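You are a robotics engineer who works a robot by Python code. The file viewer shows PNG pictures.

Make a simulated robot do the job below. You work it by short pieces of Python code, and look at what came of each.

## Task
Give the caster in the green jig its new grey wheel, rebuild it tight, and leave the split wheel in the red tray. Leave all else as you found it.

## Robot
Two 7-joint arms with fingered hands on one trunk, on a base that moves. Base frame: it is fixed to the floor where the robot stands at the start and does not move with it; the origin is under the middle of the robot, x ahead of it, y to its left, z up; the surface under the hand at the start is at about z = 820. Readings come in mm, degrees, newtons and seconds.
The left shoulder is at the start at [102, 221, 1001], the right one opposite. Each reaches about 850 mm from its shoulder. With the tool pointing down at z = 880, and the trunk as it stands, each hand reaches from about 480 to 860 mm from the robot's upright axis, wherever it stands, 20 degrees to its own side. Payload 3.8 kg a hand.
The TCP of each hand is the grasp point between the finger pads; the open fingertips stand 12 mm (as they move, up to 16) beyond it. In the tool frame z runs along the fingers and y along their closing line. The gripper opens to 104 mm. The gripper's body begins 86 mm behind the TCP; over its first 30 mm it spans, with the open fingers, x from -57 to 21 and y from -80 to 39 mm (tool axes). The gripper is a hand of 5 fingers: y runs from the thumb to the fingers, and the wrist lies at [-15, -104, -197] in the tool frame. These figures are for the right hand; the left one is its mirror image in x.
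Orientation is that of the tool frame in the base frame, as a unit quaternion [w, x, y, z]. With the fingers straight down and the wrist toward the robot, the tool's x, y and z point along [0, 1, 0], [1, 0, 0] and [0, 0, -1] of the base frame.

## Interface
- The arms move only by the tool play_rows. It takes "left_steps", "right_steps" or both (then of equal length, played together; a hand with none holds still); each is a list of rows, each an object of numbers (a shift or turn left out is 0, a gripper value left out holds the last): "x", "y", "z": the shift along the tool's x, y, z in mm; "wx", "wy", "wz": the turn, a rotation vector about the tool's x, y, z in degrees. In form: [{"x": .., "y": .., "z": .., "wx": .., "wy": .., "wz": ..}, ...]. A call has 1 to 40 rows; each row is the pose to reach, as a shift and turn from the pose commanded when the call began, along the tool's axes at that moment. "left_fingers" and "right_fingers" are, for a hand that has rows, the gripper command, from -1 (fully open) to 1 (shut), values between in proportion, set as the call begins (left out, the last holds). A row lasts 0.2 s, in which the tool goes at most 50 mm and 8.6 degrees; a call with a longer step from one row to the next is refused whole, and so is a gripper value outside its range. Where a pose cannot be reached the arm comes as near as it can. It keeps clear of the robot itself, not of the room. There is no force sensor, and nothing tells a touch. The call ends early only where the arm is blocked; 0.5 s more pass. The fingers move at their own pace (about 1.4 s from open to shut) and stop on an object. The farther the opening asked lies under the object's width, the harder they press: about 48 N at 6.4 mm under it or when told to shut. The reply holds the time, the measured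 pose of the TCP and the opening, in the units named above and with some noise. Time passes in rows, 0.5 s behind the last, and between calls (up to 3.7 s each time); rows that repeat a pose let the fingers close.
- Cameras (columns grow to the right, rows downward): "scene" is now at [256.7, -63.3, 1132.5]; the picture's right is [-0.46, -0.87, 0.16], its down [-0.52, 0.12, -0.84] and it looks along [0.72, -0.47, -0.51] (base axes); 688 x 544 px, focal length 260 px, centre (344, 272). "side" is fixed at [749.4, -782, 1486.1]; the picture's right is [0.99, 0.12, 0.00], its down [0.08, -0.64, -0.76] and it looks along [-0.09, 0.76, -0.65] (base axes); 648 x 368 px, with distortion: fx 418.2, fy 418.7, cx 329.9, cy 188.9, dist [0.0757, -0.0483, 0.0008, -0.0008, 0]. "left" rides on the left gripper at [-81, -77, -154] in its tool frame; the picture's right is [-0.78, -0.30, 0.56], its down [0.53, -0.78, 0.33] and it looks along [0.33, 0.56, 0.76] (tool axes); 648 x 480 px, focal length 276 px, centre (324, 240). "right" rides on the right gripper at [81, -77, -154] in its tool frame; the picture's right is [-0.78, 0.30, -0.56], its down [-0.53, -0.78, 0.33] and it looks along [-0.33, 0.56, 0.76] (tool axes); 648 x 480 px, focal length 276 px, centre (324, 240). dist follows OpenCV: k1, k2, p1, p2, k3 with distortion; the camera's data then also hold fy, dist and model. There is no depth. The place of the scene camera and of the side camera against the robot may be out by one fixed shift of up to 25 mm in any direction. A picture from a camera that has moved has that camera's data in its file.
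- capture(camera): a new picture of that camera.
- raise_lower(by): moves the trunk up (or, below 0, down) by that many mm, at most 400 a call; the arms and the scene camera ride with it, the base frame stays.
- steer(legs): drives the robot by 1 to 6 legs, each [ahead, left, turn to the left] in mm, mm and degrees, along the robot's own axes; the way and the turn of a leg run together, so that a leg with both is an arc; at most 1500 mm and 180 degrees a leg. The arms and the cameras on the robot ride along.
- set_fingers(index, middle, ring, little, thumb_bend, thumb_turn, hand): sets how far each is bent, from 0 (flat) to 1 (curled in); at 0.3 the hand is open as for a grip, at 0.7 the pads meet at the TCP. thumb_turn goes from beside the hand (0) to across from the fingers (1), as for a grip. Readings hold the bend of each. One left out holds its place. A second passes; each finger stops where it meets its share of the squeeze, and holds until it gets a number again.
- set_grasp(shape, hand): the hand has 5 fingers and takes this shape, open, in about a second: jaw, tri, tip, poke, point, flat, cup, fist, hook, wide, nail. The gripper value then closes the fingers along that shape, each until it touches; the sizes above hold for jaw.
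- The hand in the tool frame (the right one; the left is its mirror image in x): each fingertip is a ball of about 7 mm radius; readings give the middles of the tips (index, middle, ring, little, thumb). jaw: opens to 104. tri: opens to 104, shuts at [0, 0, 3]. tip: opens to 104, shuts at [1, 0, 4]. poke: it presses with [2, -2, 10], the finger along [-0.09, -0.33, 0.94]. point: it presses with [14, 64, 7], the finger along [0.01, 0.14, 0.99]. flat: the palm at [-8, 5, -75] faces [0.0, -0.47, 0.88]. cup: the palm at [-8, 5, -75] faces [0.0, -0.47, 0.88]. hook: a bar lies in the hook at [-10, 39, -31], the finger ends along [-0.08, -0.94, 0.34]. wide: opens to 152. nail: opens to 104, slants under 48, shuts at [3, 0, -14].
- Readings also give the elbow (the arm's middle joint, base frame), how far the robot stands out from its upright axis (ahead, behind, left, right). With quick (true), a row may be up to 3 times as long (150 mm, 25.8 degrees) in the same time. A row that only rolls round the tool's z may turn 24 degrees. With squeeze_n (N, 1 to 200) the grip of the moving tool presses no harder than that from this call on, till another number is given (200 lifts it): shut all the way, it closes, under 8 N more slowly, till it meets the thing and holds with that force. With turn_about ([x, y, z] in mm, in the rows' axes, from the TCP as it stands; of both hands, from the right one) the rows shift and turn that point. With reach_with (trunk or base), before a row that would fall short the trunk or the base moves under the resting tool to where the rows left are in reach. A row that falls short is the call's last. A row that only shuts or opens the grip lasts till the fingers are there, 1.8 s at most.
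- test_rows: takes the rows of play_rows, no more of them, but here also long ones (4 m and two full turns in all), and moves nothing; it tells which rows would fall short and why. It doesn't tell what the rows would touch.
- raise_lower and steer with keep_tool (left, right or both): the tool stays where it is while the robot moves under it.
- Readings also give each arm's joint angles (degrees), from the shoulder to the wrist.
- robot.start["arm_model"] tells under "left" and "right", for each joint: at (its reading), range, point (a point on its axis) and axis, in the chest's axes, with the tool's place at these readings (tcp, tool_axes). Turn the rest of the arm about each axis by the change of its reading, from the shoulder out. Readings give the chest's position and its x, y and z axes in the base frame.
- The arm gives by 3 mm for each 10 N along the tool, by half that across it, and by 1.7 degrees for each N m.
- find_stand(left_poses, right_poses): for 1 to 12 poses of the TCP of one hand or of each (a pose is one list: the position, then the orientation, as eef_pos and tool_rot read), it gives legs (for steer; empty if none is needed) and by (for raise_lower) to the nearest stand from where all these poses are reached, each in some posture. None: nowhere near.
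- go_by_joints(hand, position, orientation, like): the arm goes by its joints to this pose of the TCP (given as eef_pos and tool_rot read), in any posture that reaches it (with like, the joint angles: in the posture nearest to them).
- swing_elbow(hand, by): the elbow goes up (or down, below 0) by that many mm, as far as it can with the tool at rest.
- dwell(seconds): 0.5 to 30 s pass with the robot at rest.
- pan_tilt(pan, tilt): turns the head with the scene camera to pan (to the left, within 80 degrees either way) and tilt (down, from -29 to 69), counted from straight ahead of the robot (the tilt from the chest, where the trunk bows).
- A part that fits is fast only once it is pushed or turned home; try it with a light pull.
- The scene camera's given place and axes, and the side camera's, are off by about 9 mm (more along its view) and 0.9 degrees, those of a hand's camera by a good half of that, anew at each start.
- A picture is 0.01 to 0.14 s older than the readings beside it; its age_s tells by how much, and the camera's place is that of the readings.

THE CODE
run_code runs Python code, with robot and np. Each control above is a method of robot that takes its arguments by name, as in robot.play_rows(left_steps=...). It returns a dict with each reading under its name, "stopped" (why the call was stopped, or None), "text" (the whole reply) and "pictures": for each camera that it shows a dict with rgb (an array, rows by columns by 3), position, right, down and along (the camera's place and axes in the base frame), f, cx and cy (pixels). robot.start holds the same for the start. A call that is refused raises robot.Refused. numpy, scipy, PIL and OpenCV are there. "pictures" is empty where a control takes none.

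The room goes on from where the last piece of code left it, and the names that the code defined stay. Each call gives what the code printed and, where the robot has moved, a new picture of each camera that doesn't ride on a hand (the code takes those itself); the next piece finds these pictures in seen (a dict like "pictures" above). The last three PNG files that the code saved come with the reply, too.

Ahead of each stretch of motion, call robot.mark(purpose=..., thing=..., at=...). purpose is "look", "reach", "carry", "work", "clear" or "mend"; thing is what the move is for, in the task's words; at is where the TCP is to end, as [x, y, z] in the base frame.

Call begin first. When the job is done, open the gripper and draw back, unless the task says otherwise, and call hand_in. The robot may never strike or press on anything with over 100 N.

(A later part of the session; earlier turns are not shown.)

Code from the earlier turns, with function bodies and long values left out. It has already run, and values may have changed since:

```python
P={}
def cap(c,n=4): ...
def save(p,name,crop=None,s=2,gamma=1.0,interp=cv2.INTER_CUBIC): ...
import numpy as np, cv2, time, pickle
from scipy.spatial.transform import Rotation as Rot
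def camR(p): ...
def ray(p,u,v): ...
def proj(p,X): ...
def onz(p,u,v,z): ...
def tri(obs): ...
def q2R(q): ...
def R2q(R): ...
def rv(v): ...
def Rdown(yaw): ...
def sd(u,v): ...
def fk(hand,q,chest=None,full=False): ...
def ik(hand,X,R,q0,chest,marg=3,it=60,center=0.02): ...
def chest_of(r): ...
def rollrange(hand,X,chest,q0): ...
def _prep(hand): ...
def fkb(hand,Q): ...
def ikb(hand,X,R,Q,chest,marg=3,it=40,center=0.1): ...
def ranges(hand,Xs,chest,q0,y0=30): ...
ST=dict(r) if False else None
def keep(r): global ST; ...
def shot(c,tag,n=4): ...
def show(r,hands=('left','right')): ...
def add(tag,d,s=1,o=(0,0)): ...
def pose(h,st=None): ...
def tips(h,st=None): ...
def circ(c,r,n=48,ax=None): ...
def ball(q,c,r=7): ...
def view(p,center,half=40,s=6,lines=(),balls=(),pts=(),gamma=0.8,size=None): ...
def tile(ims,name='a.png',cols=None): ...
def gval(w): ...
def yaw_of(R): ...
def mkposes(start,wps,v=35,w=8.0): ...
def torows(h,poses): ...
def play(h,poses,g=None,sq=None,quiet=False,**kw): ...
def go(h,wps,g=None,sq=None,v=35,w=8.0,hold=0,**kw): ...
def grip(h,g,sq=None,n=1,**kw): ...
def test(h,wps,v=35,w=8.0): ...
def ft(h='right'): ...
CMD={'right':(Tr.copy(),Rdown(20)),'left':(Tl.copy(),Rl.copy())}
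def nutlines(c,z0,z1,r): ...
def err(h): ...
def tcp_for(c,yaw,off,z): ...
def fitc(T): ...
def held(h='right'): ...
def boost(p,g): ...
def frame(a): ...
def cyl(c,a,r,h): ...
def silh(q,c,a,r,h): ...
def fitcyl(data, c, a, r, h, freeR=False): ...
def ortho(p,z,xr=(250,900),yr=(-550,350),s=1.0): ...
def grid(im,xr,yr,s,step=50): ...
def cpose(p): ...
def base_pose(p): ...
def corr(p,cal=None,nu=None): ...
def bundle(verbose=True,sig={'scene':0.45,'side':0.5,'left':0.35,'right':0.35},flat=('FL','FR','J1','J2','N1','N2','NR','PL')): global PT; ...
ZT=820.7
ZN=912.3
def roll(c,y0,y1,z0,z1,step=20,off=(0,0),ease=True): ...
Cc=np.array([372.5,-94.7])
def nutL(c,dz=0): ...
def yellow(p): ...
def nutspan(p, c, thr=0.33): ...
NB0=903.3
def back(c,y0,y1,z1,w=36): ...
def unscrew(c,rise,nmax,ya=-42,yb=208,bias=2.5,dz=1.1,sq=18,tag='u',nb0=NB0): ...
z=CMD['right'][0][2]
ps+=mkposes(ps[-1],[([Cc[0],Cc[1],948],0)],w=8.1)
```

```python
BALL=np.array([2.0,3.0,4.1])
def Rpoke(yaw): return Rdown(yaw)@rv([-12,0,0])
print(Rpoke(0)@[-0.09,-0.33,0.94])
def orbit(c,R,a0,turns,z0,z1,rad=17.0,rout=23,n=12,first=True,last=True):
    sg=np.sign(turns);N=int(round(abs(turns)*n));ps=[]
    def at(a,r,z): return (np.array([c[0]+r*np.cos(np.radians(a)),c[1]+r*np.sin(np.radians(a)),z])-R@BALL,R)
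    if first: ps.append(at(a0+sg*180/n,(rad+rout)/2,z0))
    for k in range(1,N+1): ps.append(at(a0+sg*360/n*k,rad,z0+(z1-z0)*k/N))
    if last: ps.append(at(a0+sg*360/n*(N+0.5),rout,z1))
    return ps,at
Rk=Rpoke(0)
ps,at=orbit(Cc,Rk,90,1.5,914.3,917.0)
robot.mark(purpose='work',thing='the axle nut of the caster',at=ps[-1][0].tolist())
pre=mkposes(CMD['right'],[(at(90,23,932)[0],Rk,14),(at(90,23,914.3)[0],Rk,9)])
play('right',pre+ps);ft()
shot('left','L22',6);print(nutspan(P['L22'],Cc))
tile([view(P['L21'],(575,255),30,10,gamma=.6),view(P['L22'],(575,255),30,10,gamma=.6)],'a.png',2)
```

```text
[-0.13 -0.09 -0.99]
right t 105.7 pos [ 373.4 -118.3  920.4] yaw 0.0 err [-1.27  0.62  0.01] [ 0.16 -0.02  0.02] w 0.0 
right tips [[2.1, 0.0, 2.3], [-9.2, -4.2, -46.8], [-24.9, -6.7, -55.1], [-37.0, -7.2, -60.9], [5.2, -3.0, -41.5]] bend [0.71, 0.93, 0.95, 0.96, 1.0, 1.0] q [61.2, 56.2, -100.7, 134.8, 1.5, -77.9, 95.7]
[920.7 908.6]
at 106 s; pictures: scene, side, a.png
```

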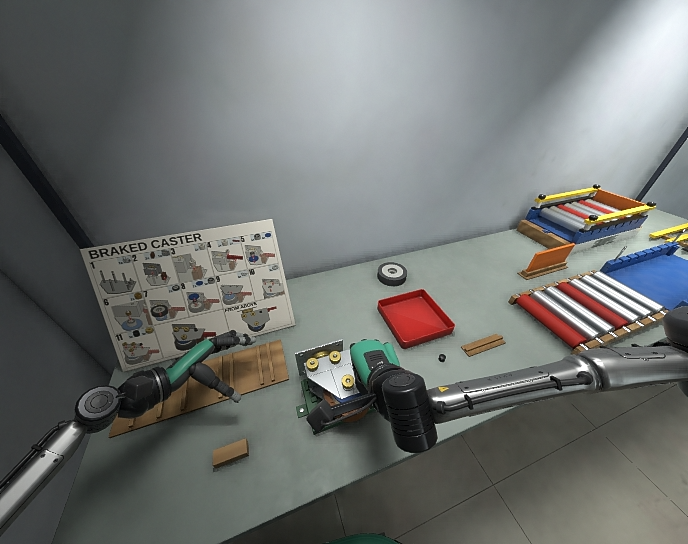

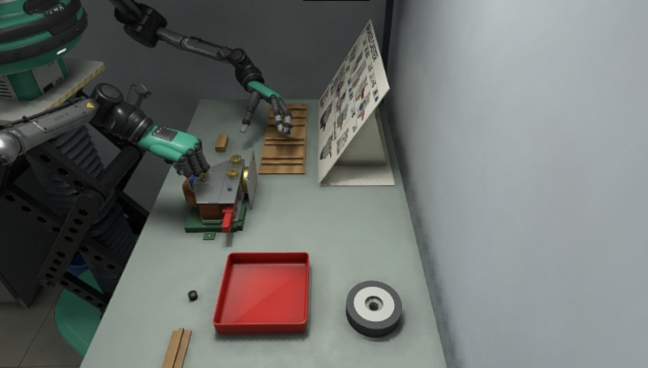

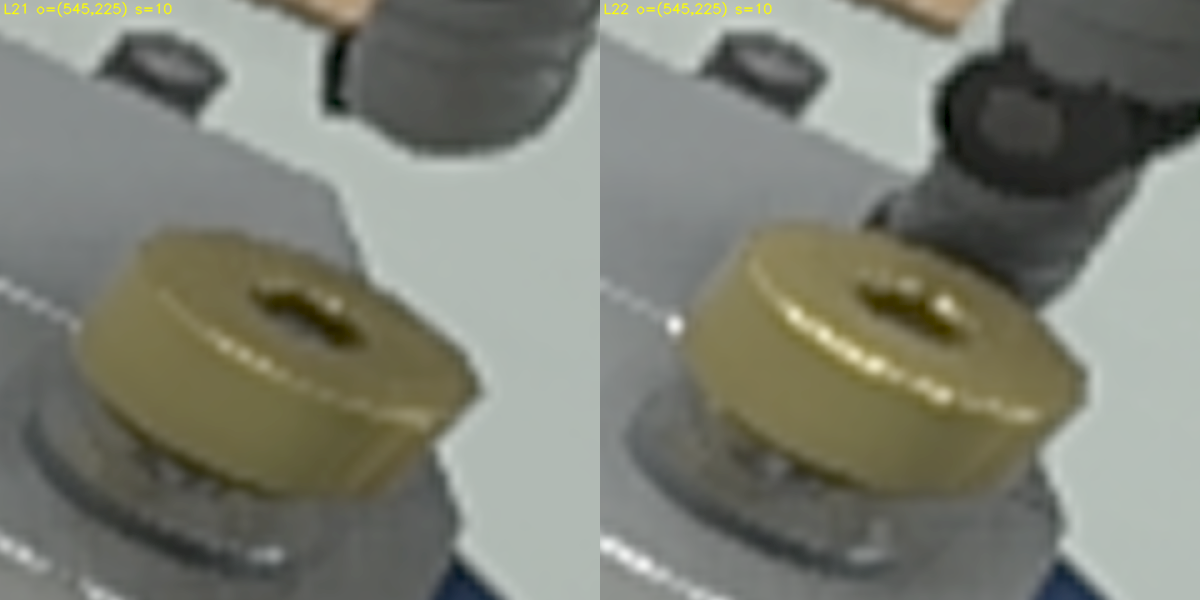

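```python
robot.mark(purpose='reach',thing='the axle nut of the caster',at=[Cc[0],Cc[1],917.5])
X,R=CMD['right']
go('right',[(X+[0,-2,14],None,14),([Cc[0],Cc[1],946],0)],quiet=True)
r=keep(robot.set_grasp(shape='tri',hand='right'))
go('right',[([Cc[0],Cc[1],940],0,2),([Cc[0],Cc[1],923],0,9),([Cc[0],Cc[1],917.3],0,3)],g=gval(36))
grip('right',1,sq=12);ft();held()
shot('left','L23',4);shot('right','R23',4)
robot.mark(purpose='work',thing='the axle nut of the caster',at=[Cc[0],Cc[1],922])
go('right',[([Cc[0],Cc[1],921.5],24,1.4)]);held()
shot('left','L24',4);shot('right','R24',4);print(nutspan(P['L23'],Cc),nutspan(P['L24'],Cc))
tile([view(P['L23'],(575,255),30,10,gamma=.6),view(P['L24'],(575,255),30,10,gamma=.6)],'a.png',2)
```

```text
right t 109.9 pos [372.7 -94.  917.1] yaw 0.0 err [ 0.2  0.7 -0.2] [-0.08  0.08  0.  ] w 34.5 
right t 111.2 pos [372.7 -94.1 917.2] yaw 0.0 err [ 0.2  0.6 -0.1] [-0.08  0.08  0.  ] w 18.2 
right tips [[8.1, 16.3, 4.4], [-9.2, 14.9, 3.7], [-25.1, -6.7, -56.8], [-36.7, -8.6, -63.3], [-0.7, -18.0, 3.2]] bend [0.63, 0.64, 0.96, 0.97, 0.63, 1.0] q [64.4, 50.1, -95.9, 129.8, 21.5, -79.0, 89.6]
circle [372.61 -93.39] r 17.97 in tool [ 0.72 -0.09] z [912.77 913.49 914.03]
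right t 112.3 pos [372.7 -95.8 919.4] yaw 23.9 err [ 0.2 -1.1 -2.1] [-0.28 -0.23 -0.08] w 17.3 
circle [372.81 -94.52] r 17.16 in tool [1.15 0.62] z [914.98 915.88 916.77]
[918.7 908.1] [919.1 908. ]
at 112 s; pictures: scene, side, a.png
```

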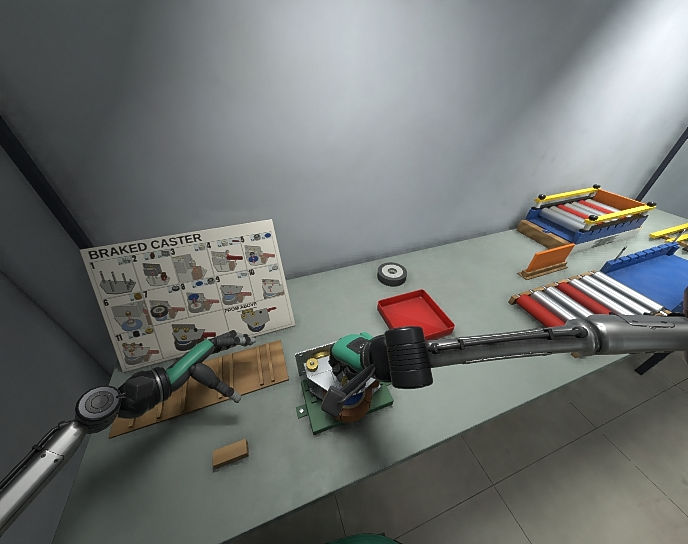

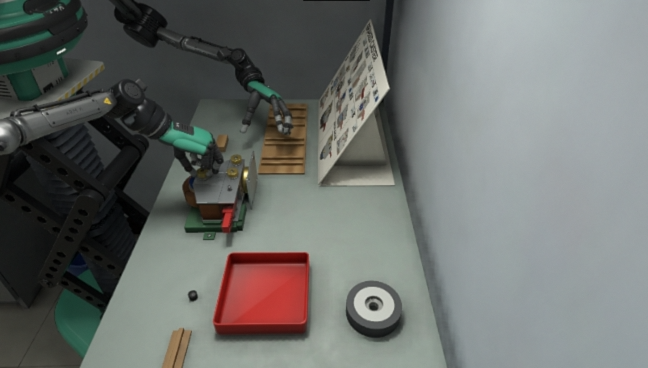

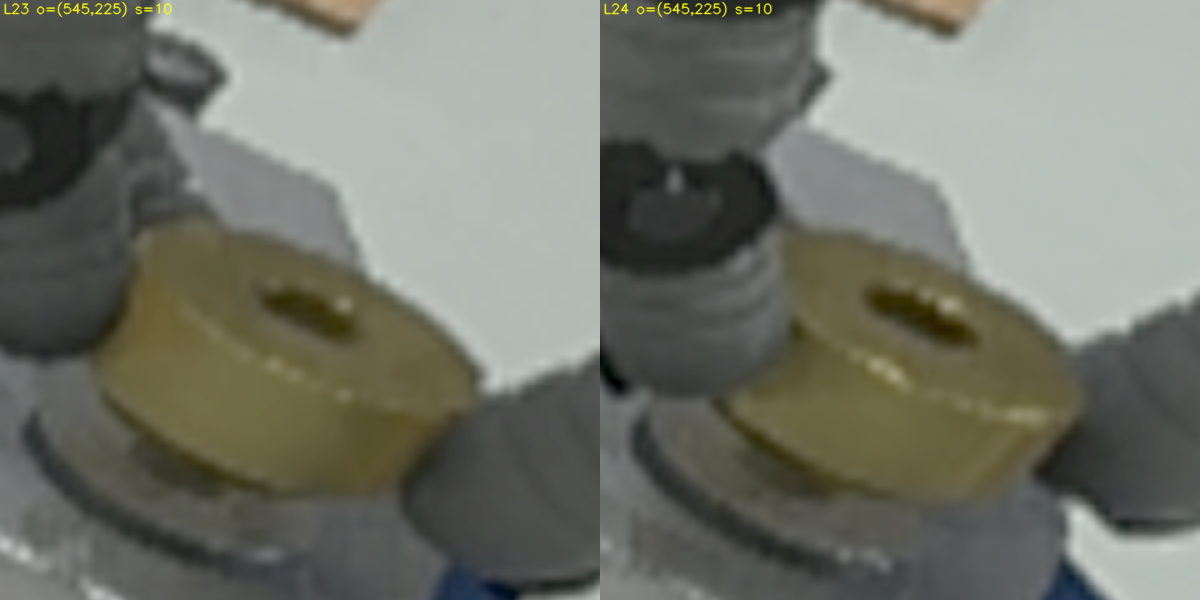

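```python
play('right',roll(Cc,24,208,921.0,921.6,20),g=1,sq=18);ft();held()
shot('left','L25',4);shot('right','R25',4);print(nutspan(P['L25'],Cc),cpose(P['R25'])[0])
tile([view(P['L25'],(575,255),30,10,gamma=.6),view(P['R25'],(324,283),37.5,8,gamma=.6)],'a.png',2)
```

```text
right t 115.0 pos [370.6 -92.4 922.1] yaw -151.6 err [-1.9  2.3  0.5] [-0.14  0.22  0.41] w 14.6 
right tips [[9.6, 15.5, 4.6], [-8.3, 13.3, 3.6], [-25.3, -3.9, -64.2], [-37.7, -5.5, -70.1], [-1.1, -16.0, 3.1]] bend [0.64, 0.65, 1.0, 1.0, 0.63, 1.0] q [86.9, 19.3, -110.4, 82.9, 109.3, -98.5, -146.4]
circle [371.38 -94.68] r 16.75 in tool [2.37 0.39] z [917.57 918.56 918.93]
[920.5 910.5] [371.27 -91.9  922.28]
at 115 s; pictures: scene, side, a.png
```

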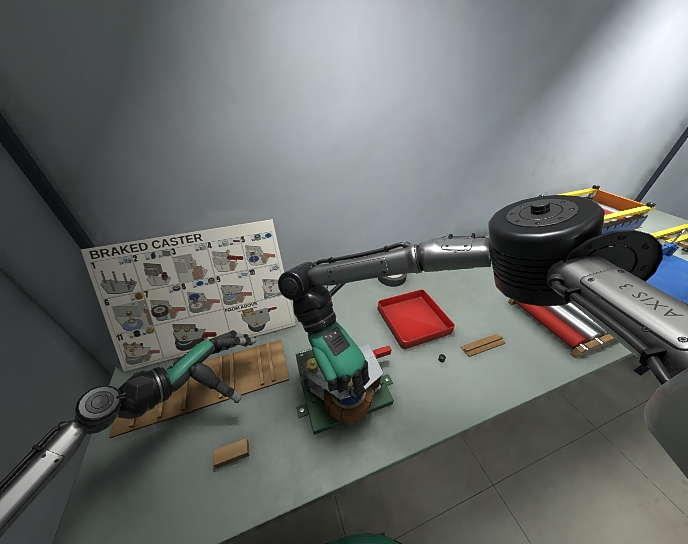

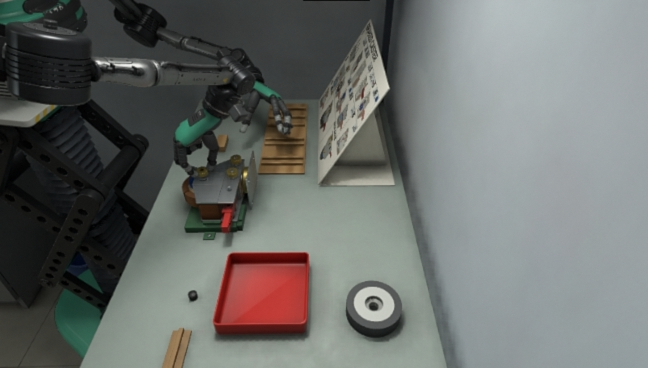

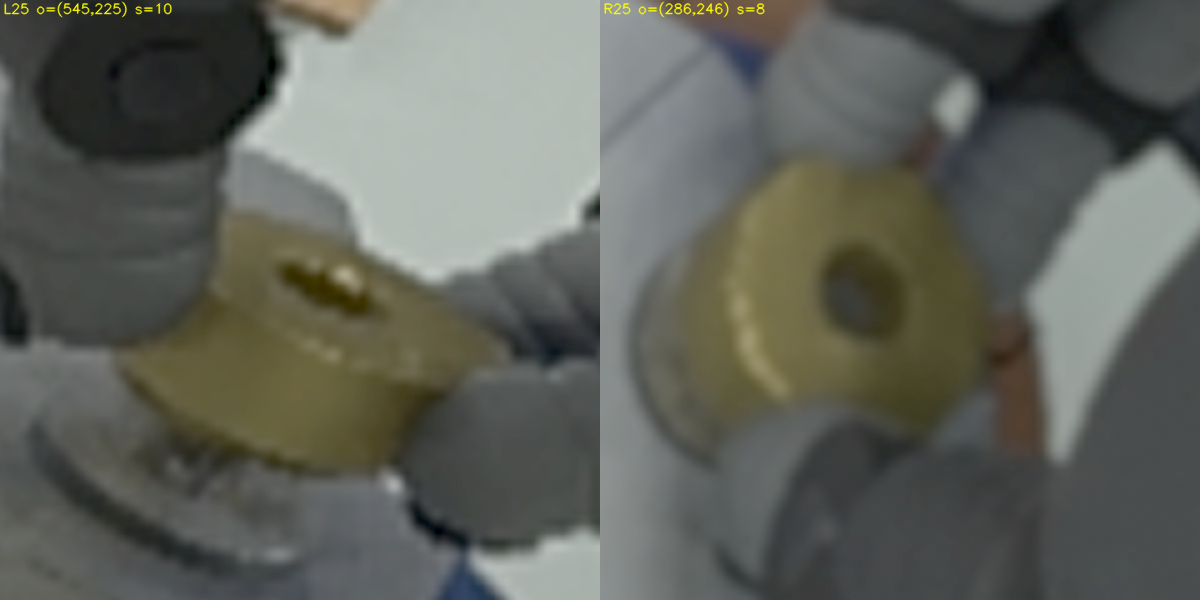

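```python
X=np.array([371.0,-92.6,922.0])
robot.mark(purpose='carry',thing='the axle nut of the caster',at=[360,-275,834])
go('right',[(X+[0,0,0.5],None,4),(X+[0,0,9],None,2.5),(X+[0,0,20],None,6)]);ft();held()
shot('left','L26',4);shot('right','R26',4);print(nutspan(P['L26'],Cc),cpose(P['R26'])[0])
tile([view(P['L26'],(580,245),37.5,8,gamma=.6),view(P['R26'],(314,283),50,6,gamma=.6)],'a.png',2)
```

```text
right t 116.9 pos [370.9 -91.2 941.4] yaw -152.0 err [-0.1  1.4 -0.6] [-0.14  0.22 -0.01] w 15.0 
right tips [[7.6, 14.8, 4.4], [-9.3, 12.5, 3.3], [-25.3, -3.9, -64.2], [-37.7, -5.5, -70.1], [1.3, -16.3, 2.5]] bend [0.63, 0.67, 1.0, 1.0, 0.63, 1.0] q [88.4, 20.3, -108.9, 85.0, 110.4, -100.1, -144.5]
circle [371.41 -92.08] r 16.25 in tool [ 1.02 -0.05] z [937.07 938.15 938.83]
[940.8 931.6] [370.35 -91.71 941.71]
at 117 s; pictures: scene, side, a.png
```

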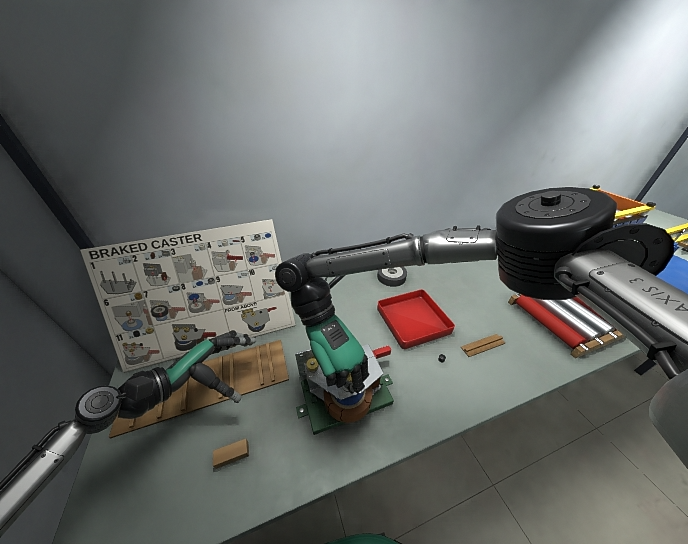

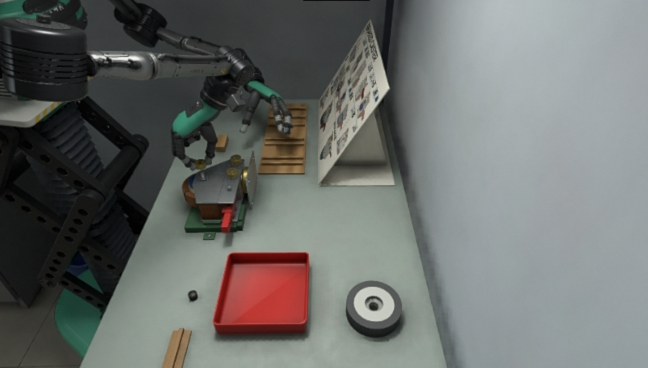

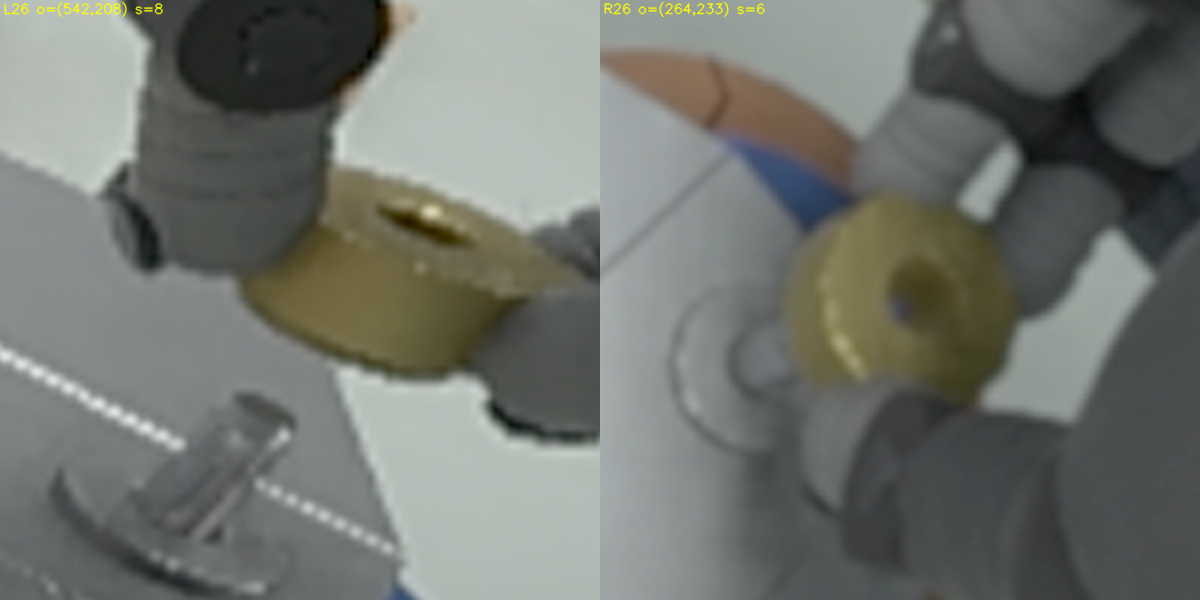

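```python
def turnpath(wps,y0,y1):
    # positions with a yaw spread evenly along them
    L=np.cumsum([w[1] for w in wps]);return [(w[0],y0+(y1-y0)*l/L[-1]) for w,l in zip(wps,L)]
PARK={'C':np.array([355,-280.]),'B':np.array([425,-280.]),'A':np.array([360,-345.])}
def park(k,y0,y1=100,zrel=834.8,via=None):
    p=PARK[k];X=CMD['right'][0]
    wps=turnpath([([X[0]+(p[0]-X[0])*.3,X[1]-45,max(X[2],945)],1),([p[0],-235,935],2),([p[0],p[1],870],2)],y0,y1)+[([p[0],p[1],zrel+6],y1,14),([p[0],p[1],zrel],y1,3)]
    go('right',wps);held()
    a=shot('right','pk1',3)
    robot.mark(purpose='clear',thing='the nut set on the bench',at=[p[0],p[1],870])
    X=CMD['right'][0]
    go('right',[(X,None),(X+[0,0,18],None,9)],g=gval(38),quiet=True)
    b=shot('right','park'+k,4);c=[p[0],p[1],ZT+9]
    Ln=[circ([p[0],p[1],z],12.4) for z in(ZT+3.3,ZT+14)]
    tile([view(a,c,37.5,8,gamma=.6,lines=Ln),view(b,c,37.5,8,gamma=.6,lines=Ln)],'a.png')
park('C',208)
```

```text
right t 121.4 pos [ 355.  -280.2  833.1] yaw 100.2 err [ 0.  -0.2 -1.7] [-0.22 -0.13  0.21] w 15.6 
circle [ 354.02 -280.23] r 16.57 in tool [0.97 0.16] z [830.52 829.16 829.97]
at 123 s; pictures: scene, side, a.png
```

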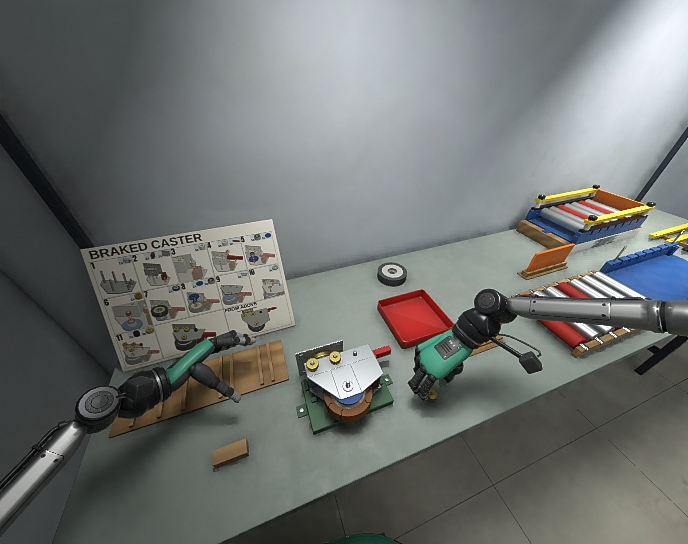

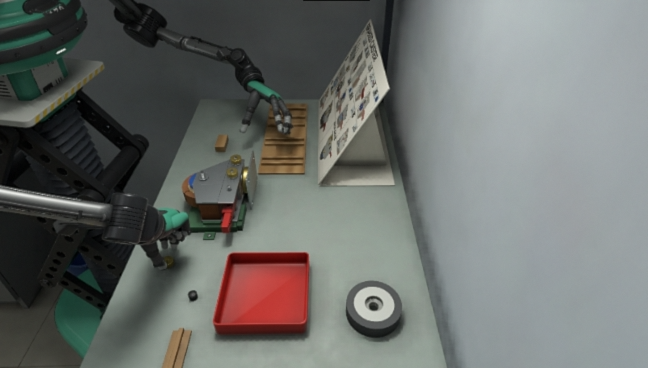

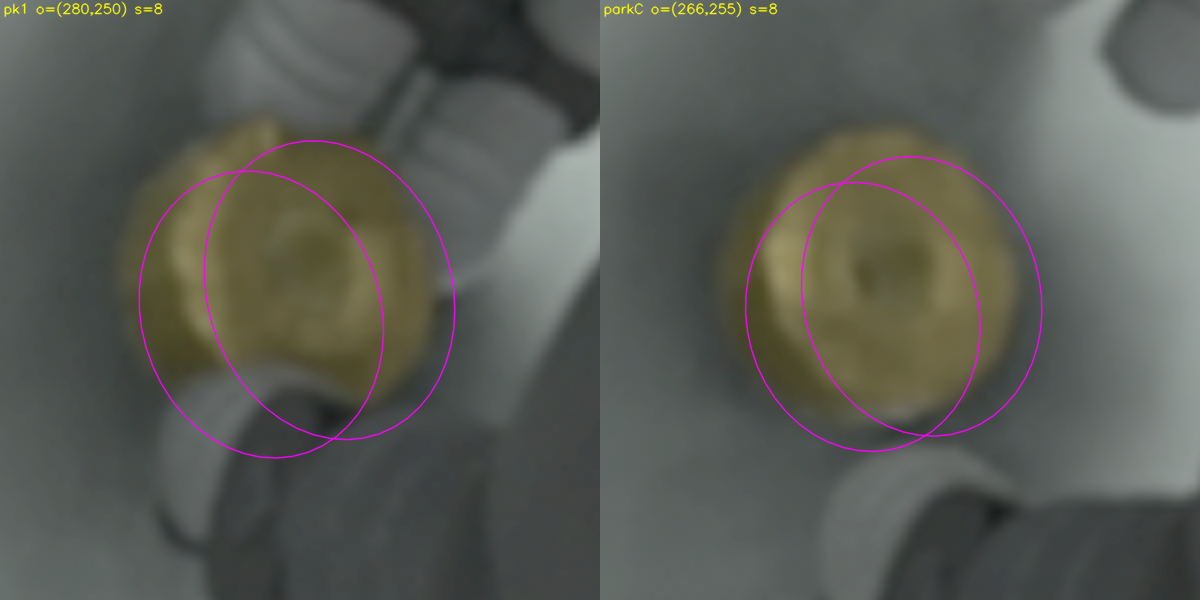

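```python
STUD={'C':np.array([372.5,-94.7]),'B':np.array([435.0,-79.6]),'A':np.array([427.8,-30.2]),'D':np.array([441.7,-125.0])}
def tonut(k,y0,ya=-42,w=31):
    c=STUD[k];X=CMD['right'][0]
    robot.mark(purpose='reach',thing={'A':'the left nut','B':'the middle nut','C':'the axle nut'}[k]+' of the caster',at=[c[0],c[1],ZN])
    wps=turnpath([([X[0]+5,X[1]+20,925],1.3),([c[0]-10,-190,950],1.5),([c[0],c[1],945],2.5)],y0,ya)+[([c[0],c[1],928],ya,9)]
    go('right',wps,g=gval(w))
    a=shot('right','ap'+k,4);b=shot('left','apL'+k,4);tr=tips('right')[[0,1,4]];Ln=[circ([c[0],c[1],z],12.4) for z in(903.5,914.2)]
    tile([view(a,[c[0],c[1],912],50,6,gamma=.7,lines=Ln,balls=tr),view(b,[c[0],c[1],915],37.5,8,gamma=.6,lines=Ln,balls=tr)],'a.png');ft()
tonut('B',100)
```

```text
right t 128.2 pos [433.9 -81.  928.2] yaw -42.1 err [-1.1 -1.4  0.2] [-0.15  0.06 -0.1 ] w 30.5 
right tips [[9.0, 21.4, 4.1], [-9.4, 21.6, 3.7], [-25.3, -6.3, -55.0], [-36.1, -8.6, -61.3], [-0.1, -24.9, 2.9]] bend [0.59, 0.58, 0.95, 0.96, 0.58, 1.0] q [73.9, 28.7, -97.5, 108.0, 39.4, -101.3, 123.8]
at 128 s; pictures: scene, side, a.png
```

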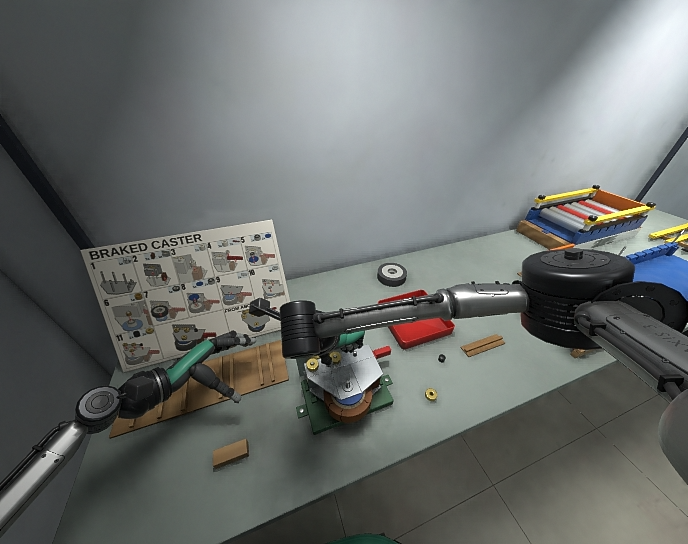

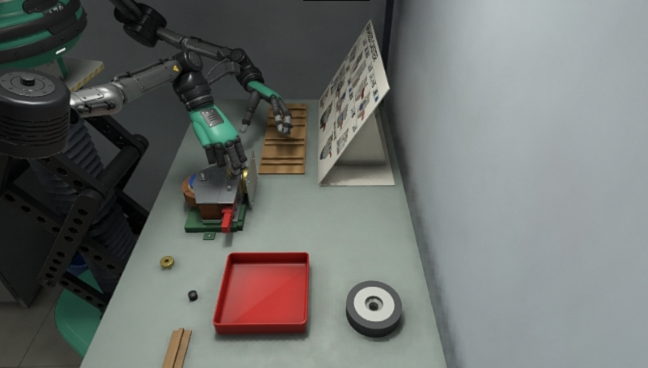

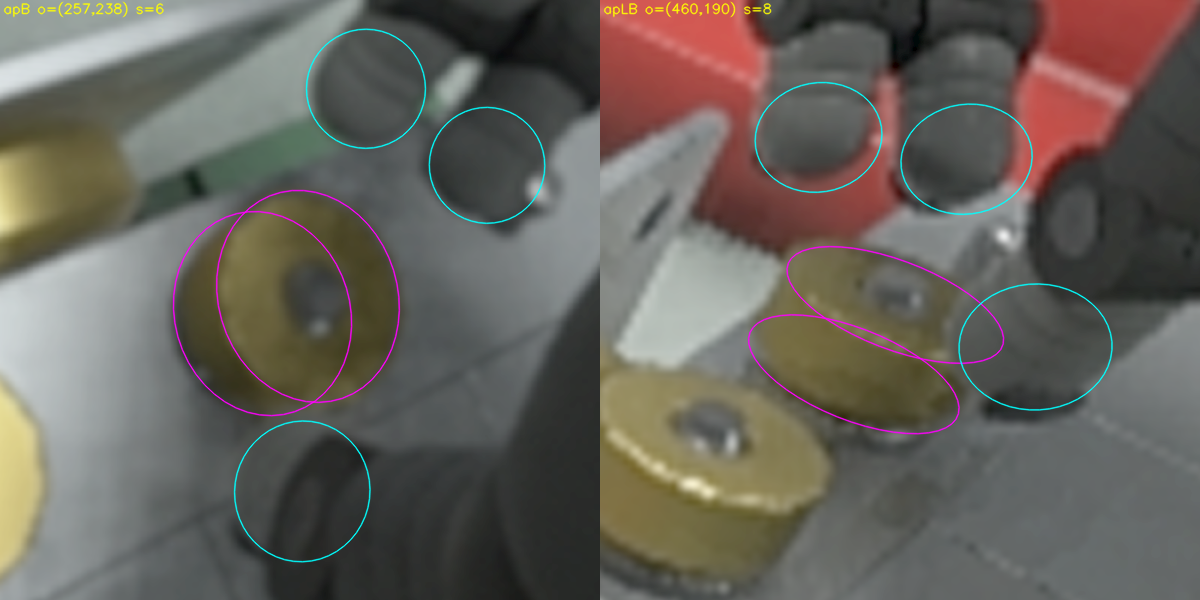

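```python
YA,YB=-42,208
def slowstart(c,y0,y1,z0,z1,step=20,first=(4,8,10,12,14)):
    sg=np.sign(y1-y0);ys=list(y0+sg*np.cumsum(first));ps=[(tcp_for(c,y,(0,0),z0+(z1-z0)*(y-y0)/(y1-y0)),Rdown(y)) for y in ys]
    return ps+roll(c,ys[-1],y1,ps[-1][0][2],z1,step)
CIRC={k:[] for k in 'ABC'}
def report(k,tag):
    c=STUD[k];pl=shot('left',tag+'L',3);pr=shot('right',tag+'R',3);e=(pose('right')[0]+cpose(pr)[0])/2-CMD['right'][0]
    t=tips('right')[[0,1,4]];cc,r_=fitc(t);ct,_=fitc(np.array(ST['right_fingertips'])[[0,1,4]])
    s=nutspan(pl,c);print(tag,'t',ST['time'],'span',s,'err',e,'circ',cc,'r %.1f'%r_,'tool',ct,'tipz',t[:,2].round(1),'thumbx',ST['right_fingertips'][4][0],'q',np.round(ST['right_joint angles']))
    return e,s,r_,view(pl,[c[0],c[1],912],25,8,gamma=.6)
def first_stroke(k):
    c=STUD[k]
    go('right',[([c[0],c[1],ZN+5],YA,6),([c[0],c[1],ZN],YA,2.5)])
    robot.mark(purpose='work',thing={'A':'the left nut','B':'the middle nut','C':'the axle nut'}[k]+' of the caster',at=[c[0],c[1],ZN+5])
    play('right',[CMD['right']]+slowstart(c,YA,YB,ZN,ZN+0.9),g=1,sq=25,quiet=True)
    return report(k,k+'0')
def stroke(k,n,bias=0.,w=31,sq=18):
    c=STUD[k];z=ZN+0.85*n
    back(c,YB,YA,z,w)
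    play('right',[CMD['right']]+roll(c,YA,YB,z,z+0.87+bias,20),g=1,sq=sq,quiet=True)
    return report(k,k+str(n))
test('right',roll(STUD['B'],YA,YB,913,914,20))
ims=[first_stroke('B')[3]]
ims.append(stroke('B',1)[3]);tile(ims)
```

```text
right hand would fall short: row 10, 11, 12, 13, 14 (row 10: joint 6, 7 at its end (1 is at the shoulder); short by 2.0 mm and 111.0 degrees; another posture of the arm reaches the last pose; with reach_with the robot looks for a place from which the rows are in reach)
right fingertips at the last pose, as now bent (base frame): [[420.0, -98.0, 910.0], [411.0, -82.0, 910.0], [429.0, -54.0, 969.0], [425.0, -44.0, 976.0], [456.0, -68.0, 911.0]]
right t 129.3 pos [434.8 -81.4 911.5] yaw -42.1 err [-0.2 -1.8 -0.8] [-0.15  0.06 -0.1 ] w 30.5 
B0 t 134.0 span [940.1 890. ] err [-1.13  2.3  -0.94] circ [434.31 -78.37] r 16.2 tool [ 0.92 -0.46] tipz [908.3 909.  908.7] thumbx -2.3 q [  84.    9. -110.   60.  109. -102. -158.]
B1 t 143.3 span [941.1 890. ] err [ 0.41  0.21 -0.61] circ [434.03 -78.75] r 16.9 tool [-1.77  0.48] tipz [909.6 909.8 911.9] thumbx -0.9 q [  84.    9. -110.   60.  108. -103. -158.]
at 143 s; pictures: scene, side, a.png
```

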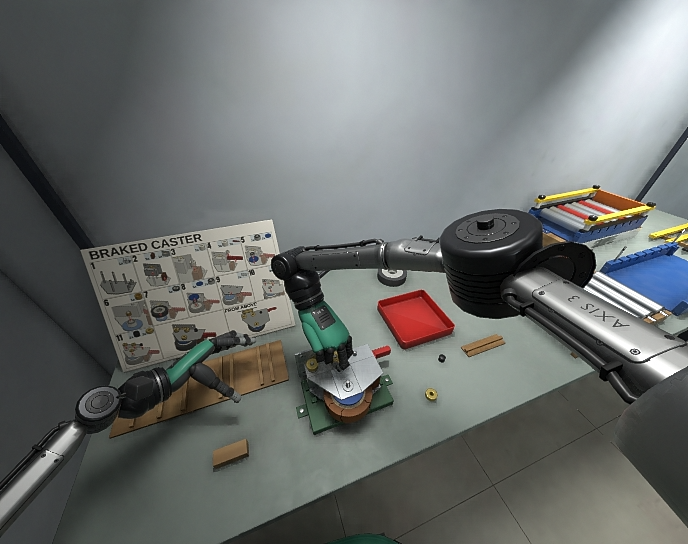

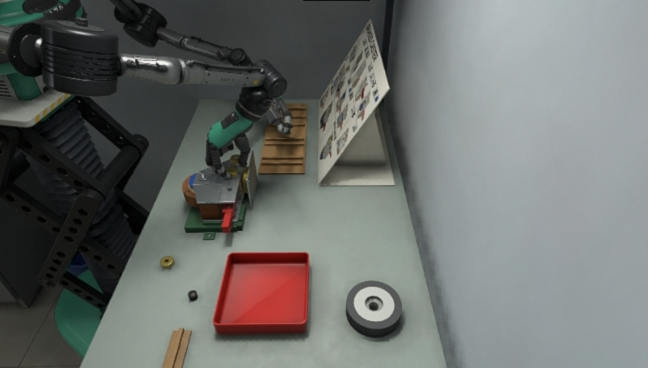

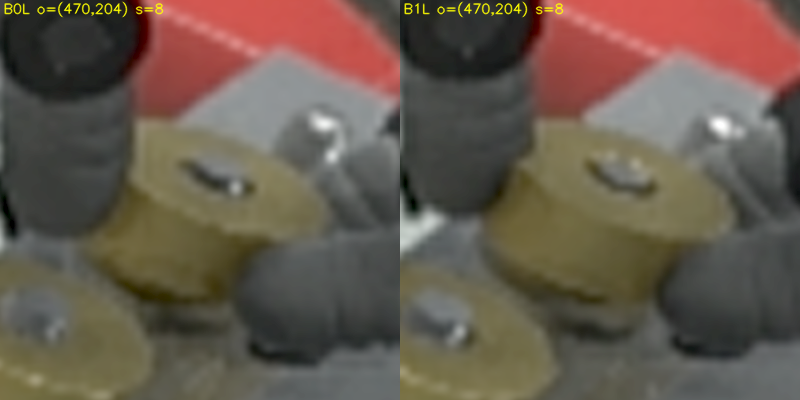

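```python
_play=play
def play(h,poses,g=None,sq=None,quiet=False,tol=(7,3),**kw):
    r=_play(h,poses,g,sq,quiet,**kw);X,R=pose(h);e=np.linalg.norm(X-CMD[h][0]);er=np.degrees(np.linalg.norm(Rot.from_matrix(R@CMD[h][1].T).as_rotvec()))
    if e>tol[0] or er>tol[1] or 'short' in r['text']: print(r['text'][:1500]);raise RuntimeError('off by %.1f mm %.1f deg'%(e,er))
    return r
STUD['B']=np.array([434.7,-79.2])
ims=[stroke('B',n)[3] for n in(2,3,4)]
ims.append(stroke('B',5,bias=3.0)[3]);tile(ims,cols=4)
```

```text
B2 t 151.8 span [942.9 890. ] err [ 0.02 -1.43 -0.73] circ [434.56 -78.62] r 16.6 tool [-1.29 -0.65] tipz [909.1 909.9 910.4] thumbx 1.3 q [  84.    9. -110.   60.  109. -102. -158.]
B3 t 160.7 span [940.5 890. ] err [ 1.4   0.49 -0.62] circ [434.46 -78.61] r 17.0 tool [-0.68  0.92] tipz [911.2 912.  912.1] thumbx 0.4 q [  85.    9. -110.   60.  109. -102. -158.]
B4 t 169.8 span [944. 890.] err [ 1.14 -1.99 -1.01] circ [436.4 -80.8] r 16.4 tool [-0.66 -0.45] tipz [911.5 912.  912.2] thumbx 1.0 q [  85.    9. -110.   61.  108. -102. -157.]
B5 t 178.5 span [944.9 890. ] err [-0.03 -0.88 -0.29] circ [434.33 -79.58] r 16.1 tool [-1.2   0.11] tipz [916.1 916.8 917.8] thumbx 0.2 q [  85.   10. -109.   61.  108. -103. -157.]
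at 179 s; pictures: scene, side, a.png
```

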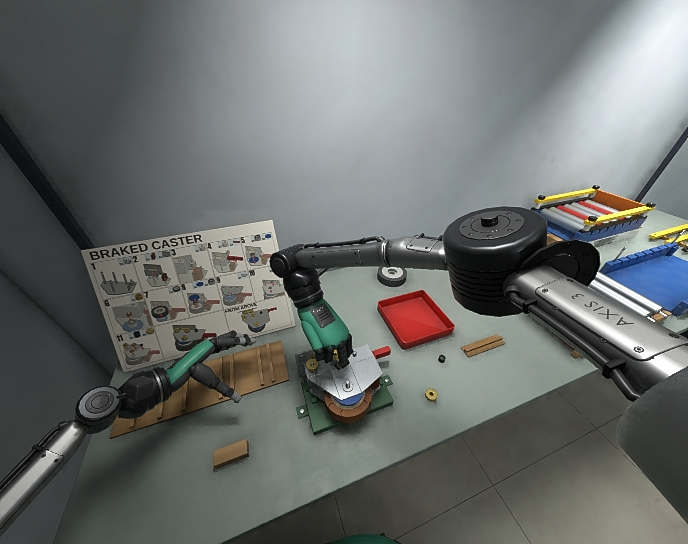

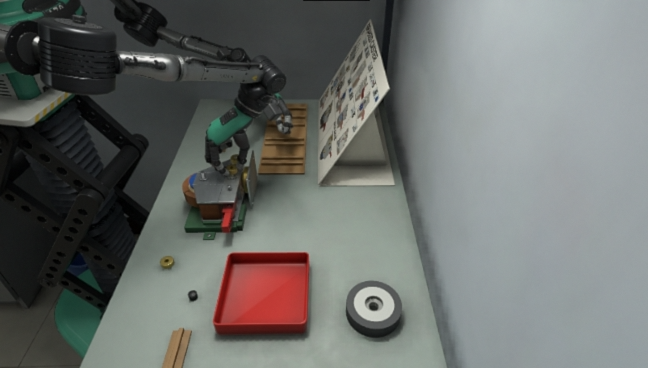

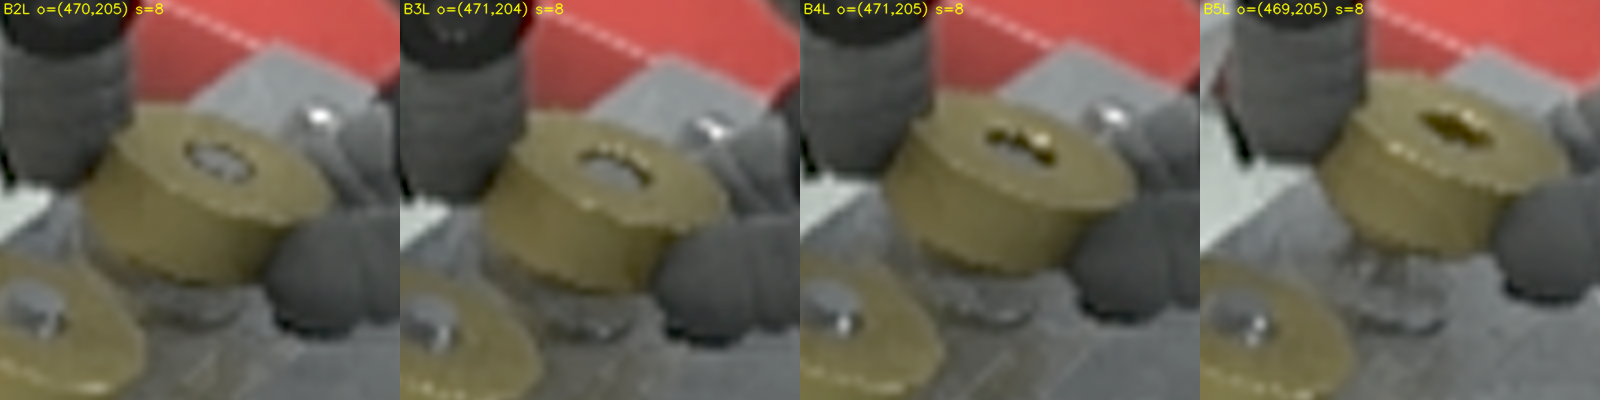

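```python
def liftoff(k):
    X=CMD['right'][0];p=PARK[k]
    robot.mark(purpose='carry',thing={'A':'the left nut','B':'the middle nut','C':'the axle nut'}[k]+' of the caster',at=[p[0],p[1],834.8])
    go('right',[(X+[0,0,9],None,3),(X+[0,0,22],None,7)]);c,r_,ct=held()
    pl=shot('left','lift'+k,3)
    assert 15<r_<18.5
    return view(pl,[X[0],X[1],920],37.5,8,gamma=.6)
im=liftoff('B');tile([im],'b.png')
park('B',208,zrel=835.5)
```

```text
right t 179.8 pos [436.3 -80.1 942.9] yaw -151.8 err [ 1.6  -0.9   0.48] [ 0.04 -0.16  0.15] w 14.2 
circle [435.63 -79.08] r 16.08 in tool [-1.22  0.12] z [938.37 938.46 940.04]
right t 184.2 pos [ 423.9 -280.8  836.1] yaw 100.1 err [-1.1 -0.8  0.6] [-0.02  0.23  0.1 ] w 14.4 
circle [ 424.6  -280.56] r 15.81 in tool [-0.75  0.11] z [831.64 832.87 832.89]
at 186 s; pictures: scene, side, b.png, a.png
```

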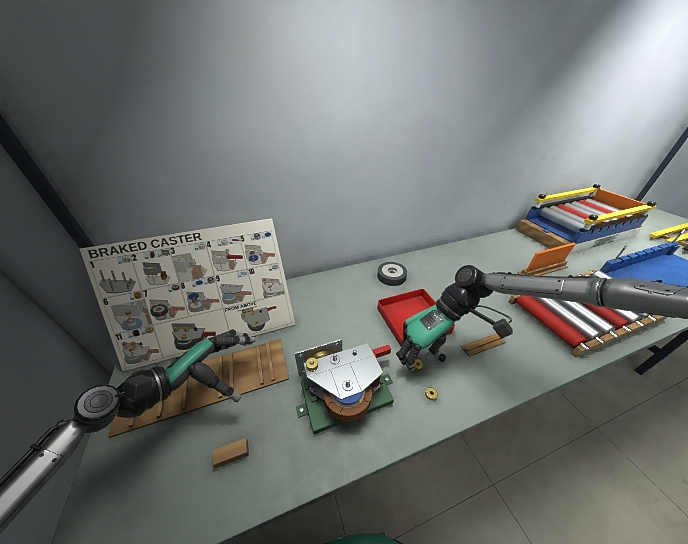

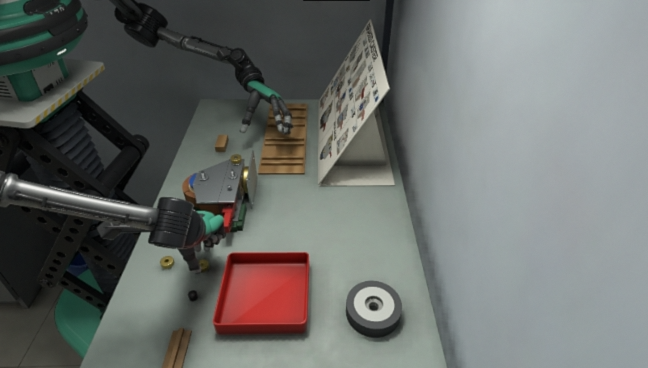

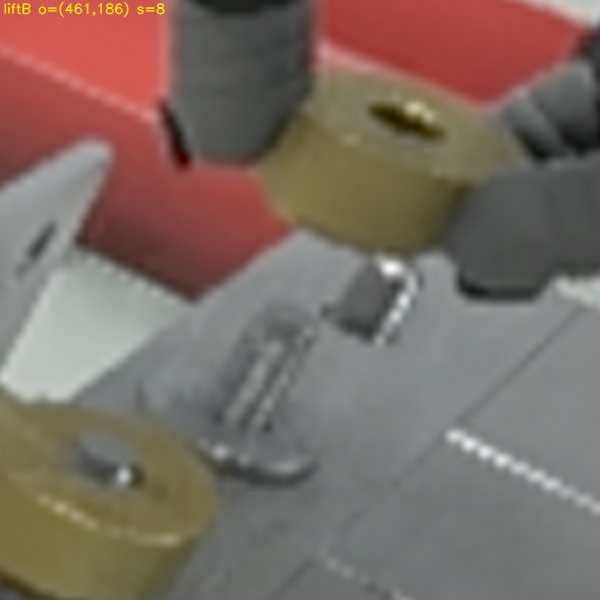

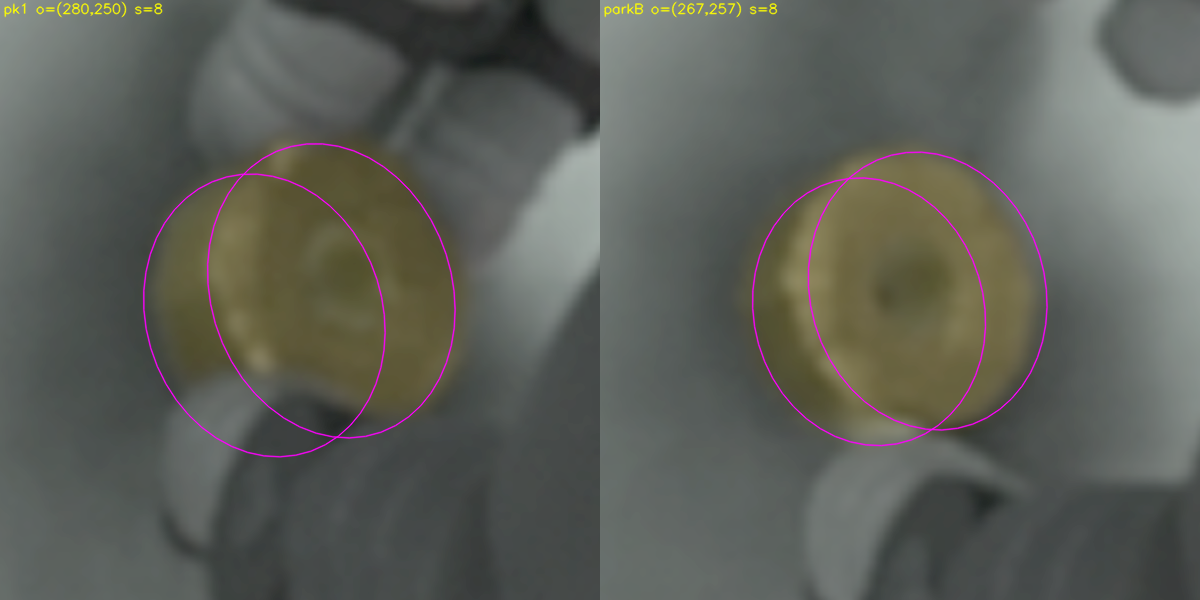

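```python
tonut('A',100)
print(ST['left_eef_pos'])
```

```text
right t 190.8 pos [427.8 -28.9 927.5] yaw -42.0 err [ 0.   1.3 -0.5] [0.06 0.15 0.01] w 30.4 
right tips [[7.7, 22.1, 3.2], [-8.4, 22.2, 3.8], [-25.4, -7.2, -54.9], [-36.8, -7.7, -62.0], [0.1, -23.5, 2.4]] bend [0.59, 0.58, 0.95, 0.96, 0.58, 1.0] q [73.5, 19.5, -97.3, 102.6, 40.9, -103.8, 126.5]
[455.2, 111.4, 904.7]
at 191 s; pictures: scene, side, a.png
```

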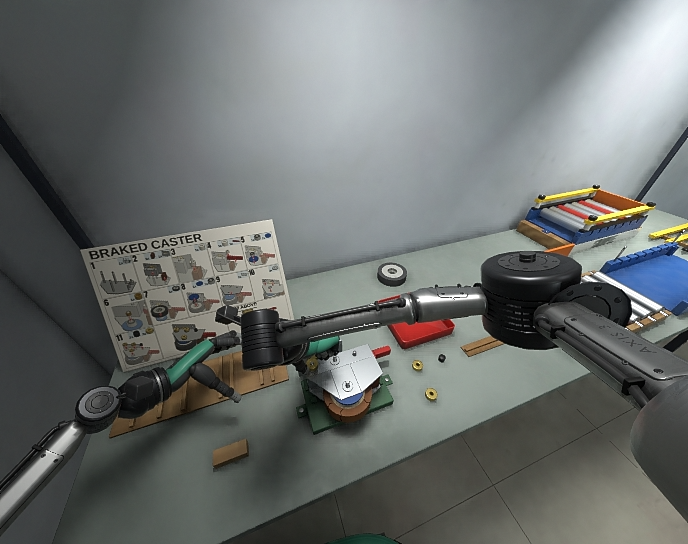

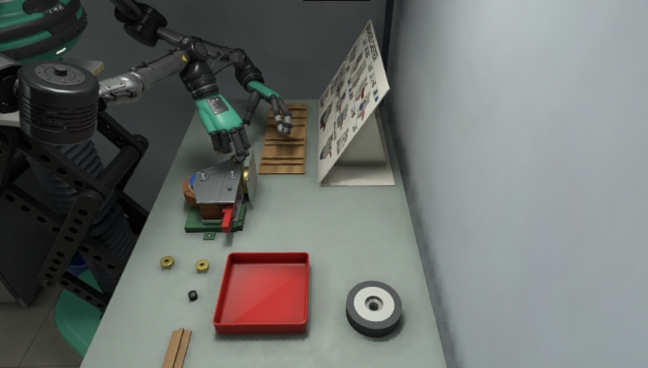

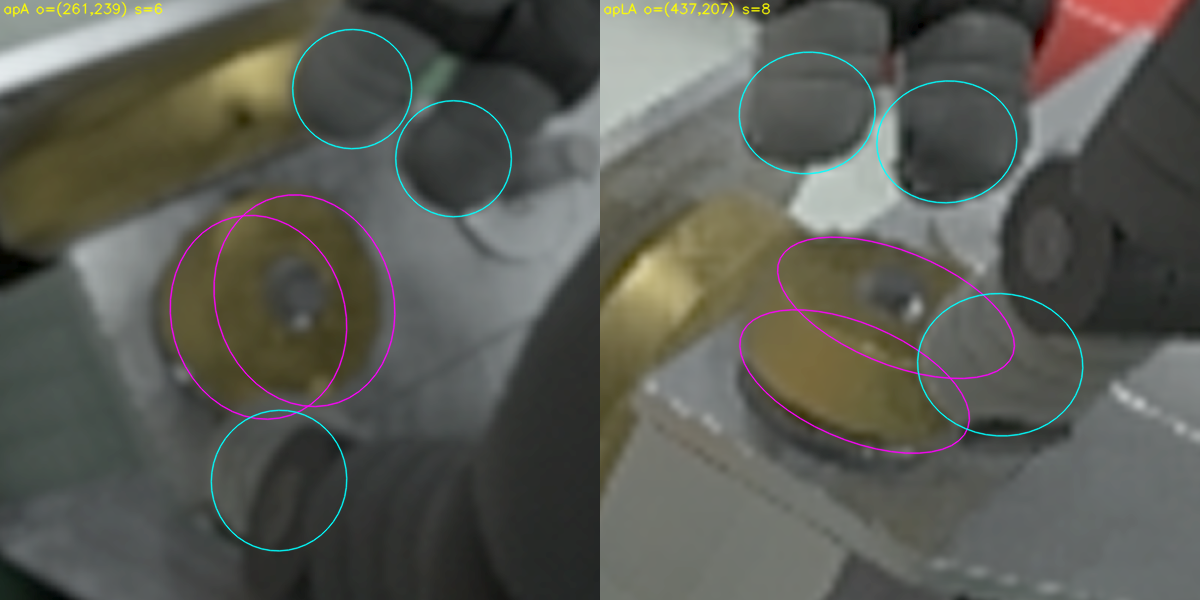

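```python
c=STUD['A']
ps=mkposes(CMD['right'],[([c[0],c[1],ZN],YA,6)])+slowstart(c,YA,YB,ZN,ZN+.9)
t=robot.test_rows(right_steps=torows('right',ps))['text'];print(t)
if t.startswith('every row'):
    STUD['A']=np.array([428.1,-29.8])
    ims=[first_stroke('A')[3]];ims.append(stroke('A',1)[3]);tile(ims)
```

```text
right hand would fall short: row 16, 17, 18, 19, 20 (row 16: joint 6, 7 at its end (1 is at the shoulder); short by 2.0 mm and 111.0 degrees; another posture of the arm reaches the last pose; with reach_with the robot looks for a place from which the rows are in reach)
right fingertips at the last pose, as now bent (base frame): [[412.0, -47.0, 909.0], [404.0, -32.0, 909.0], [422.0, -5.0, 968.0], [418.0, 6.0, 975.0], [448.0, -19.0, 910.0]]
at 191 s; pictures: scene, side
```

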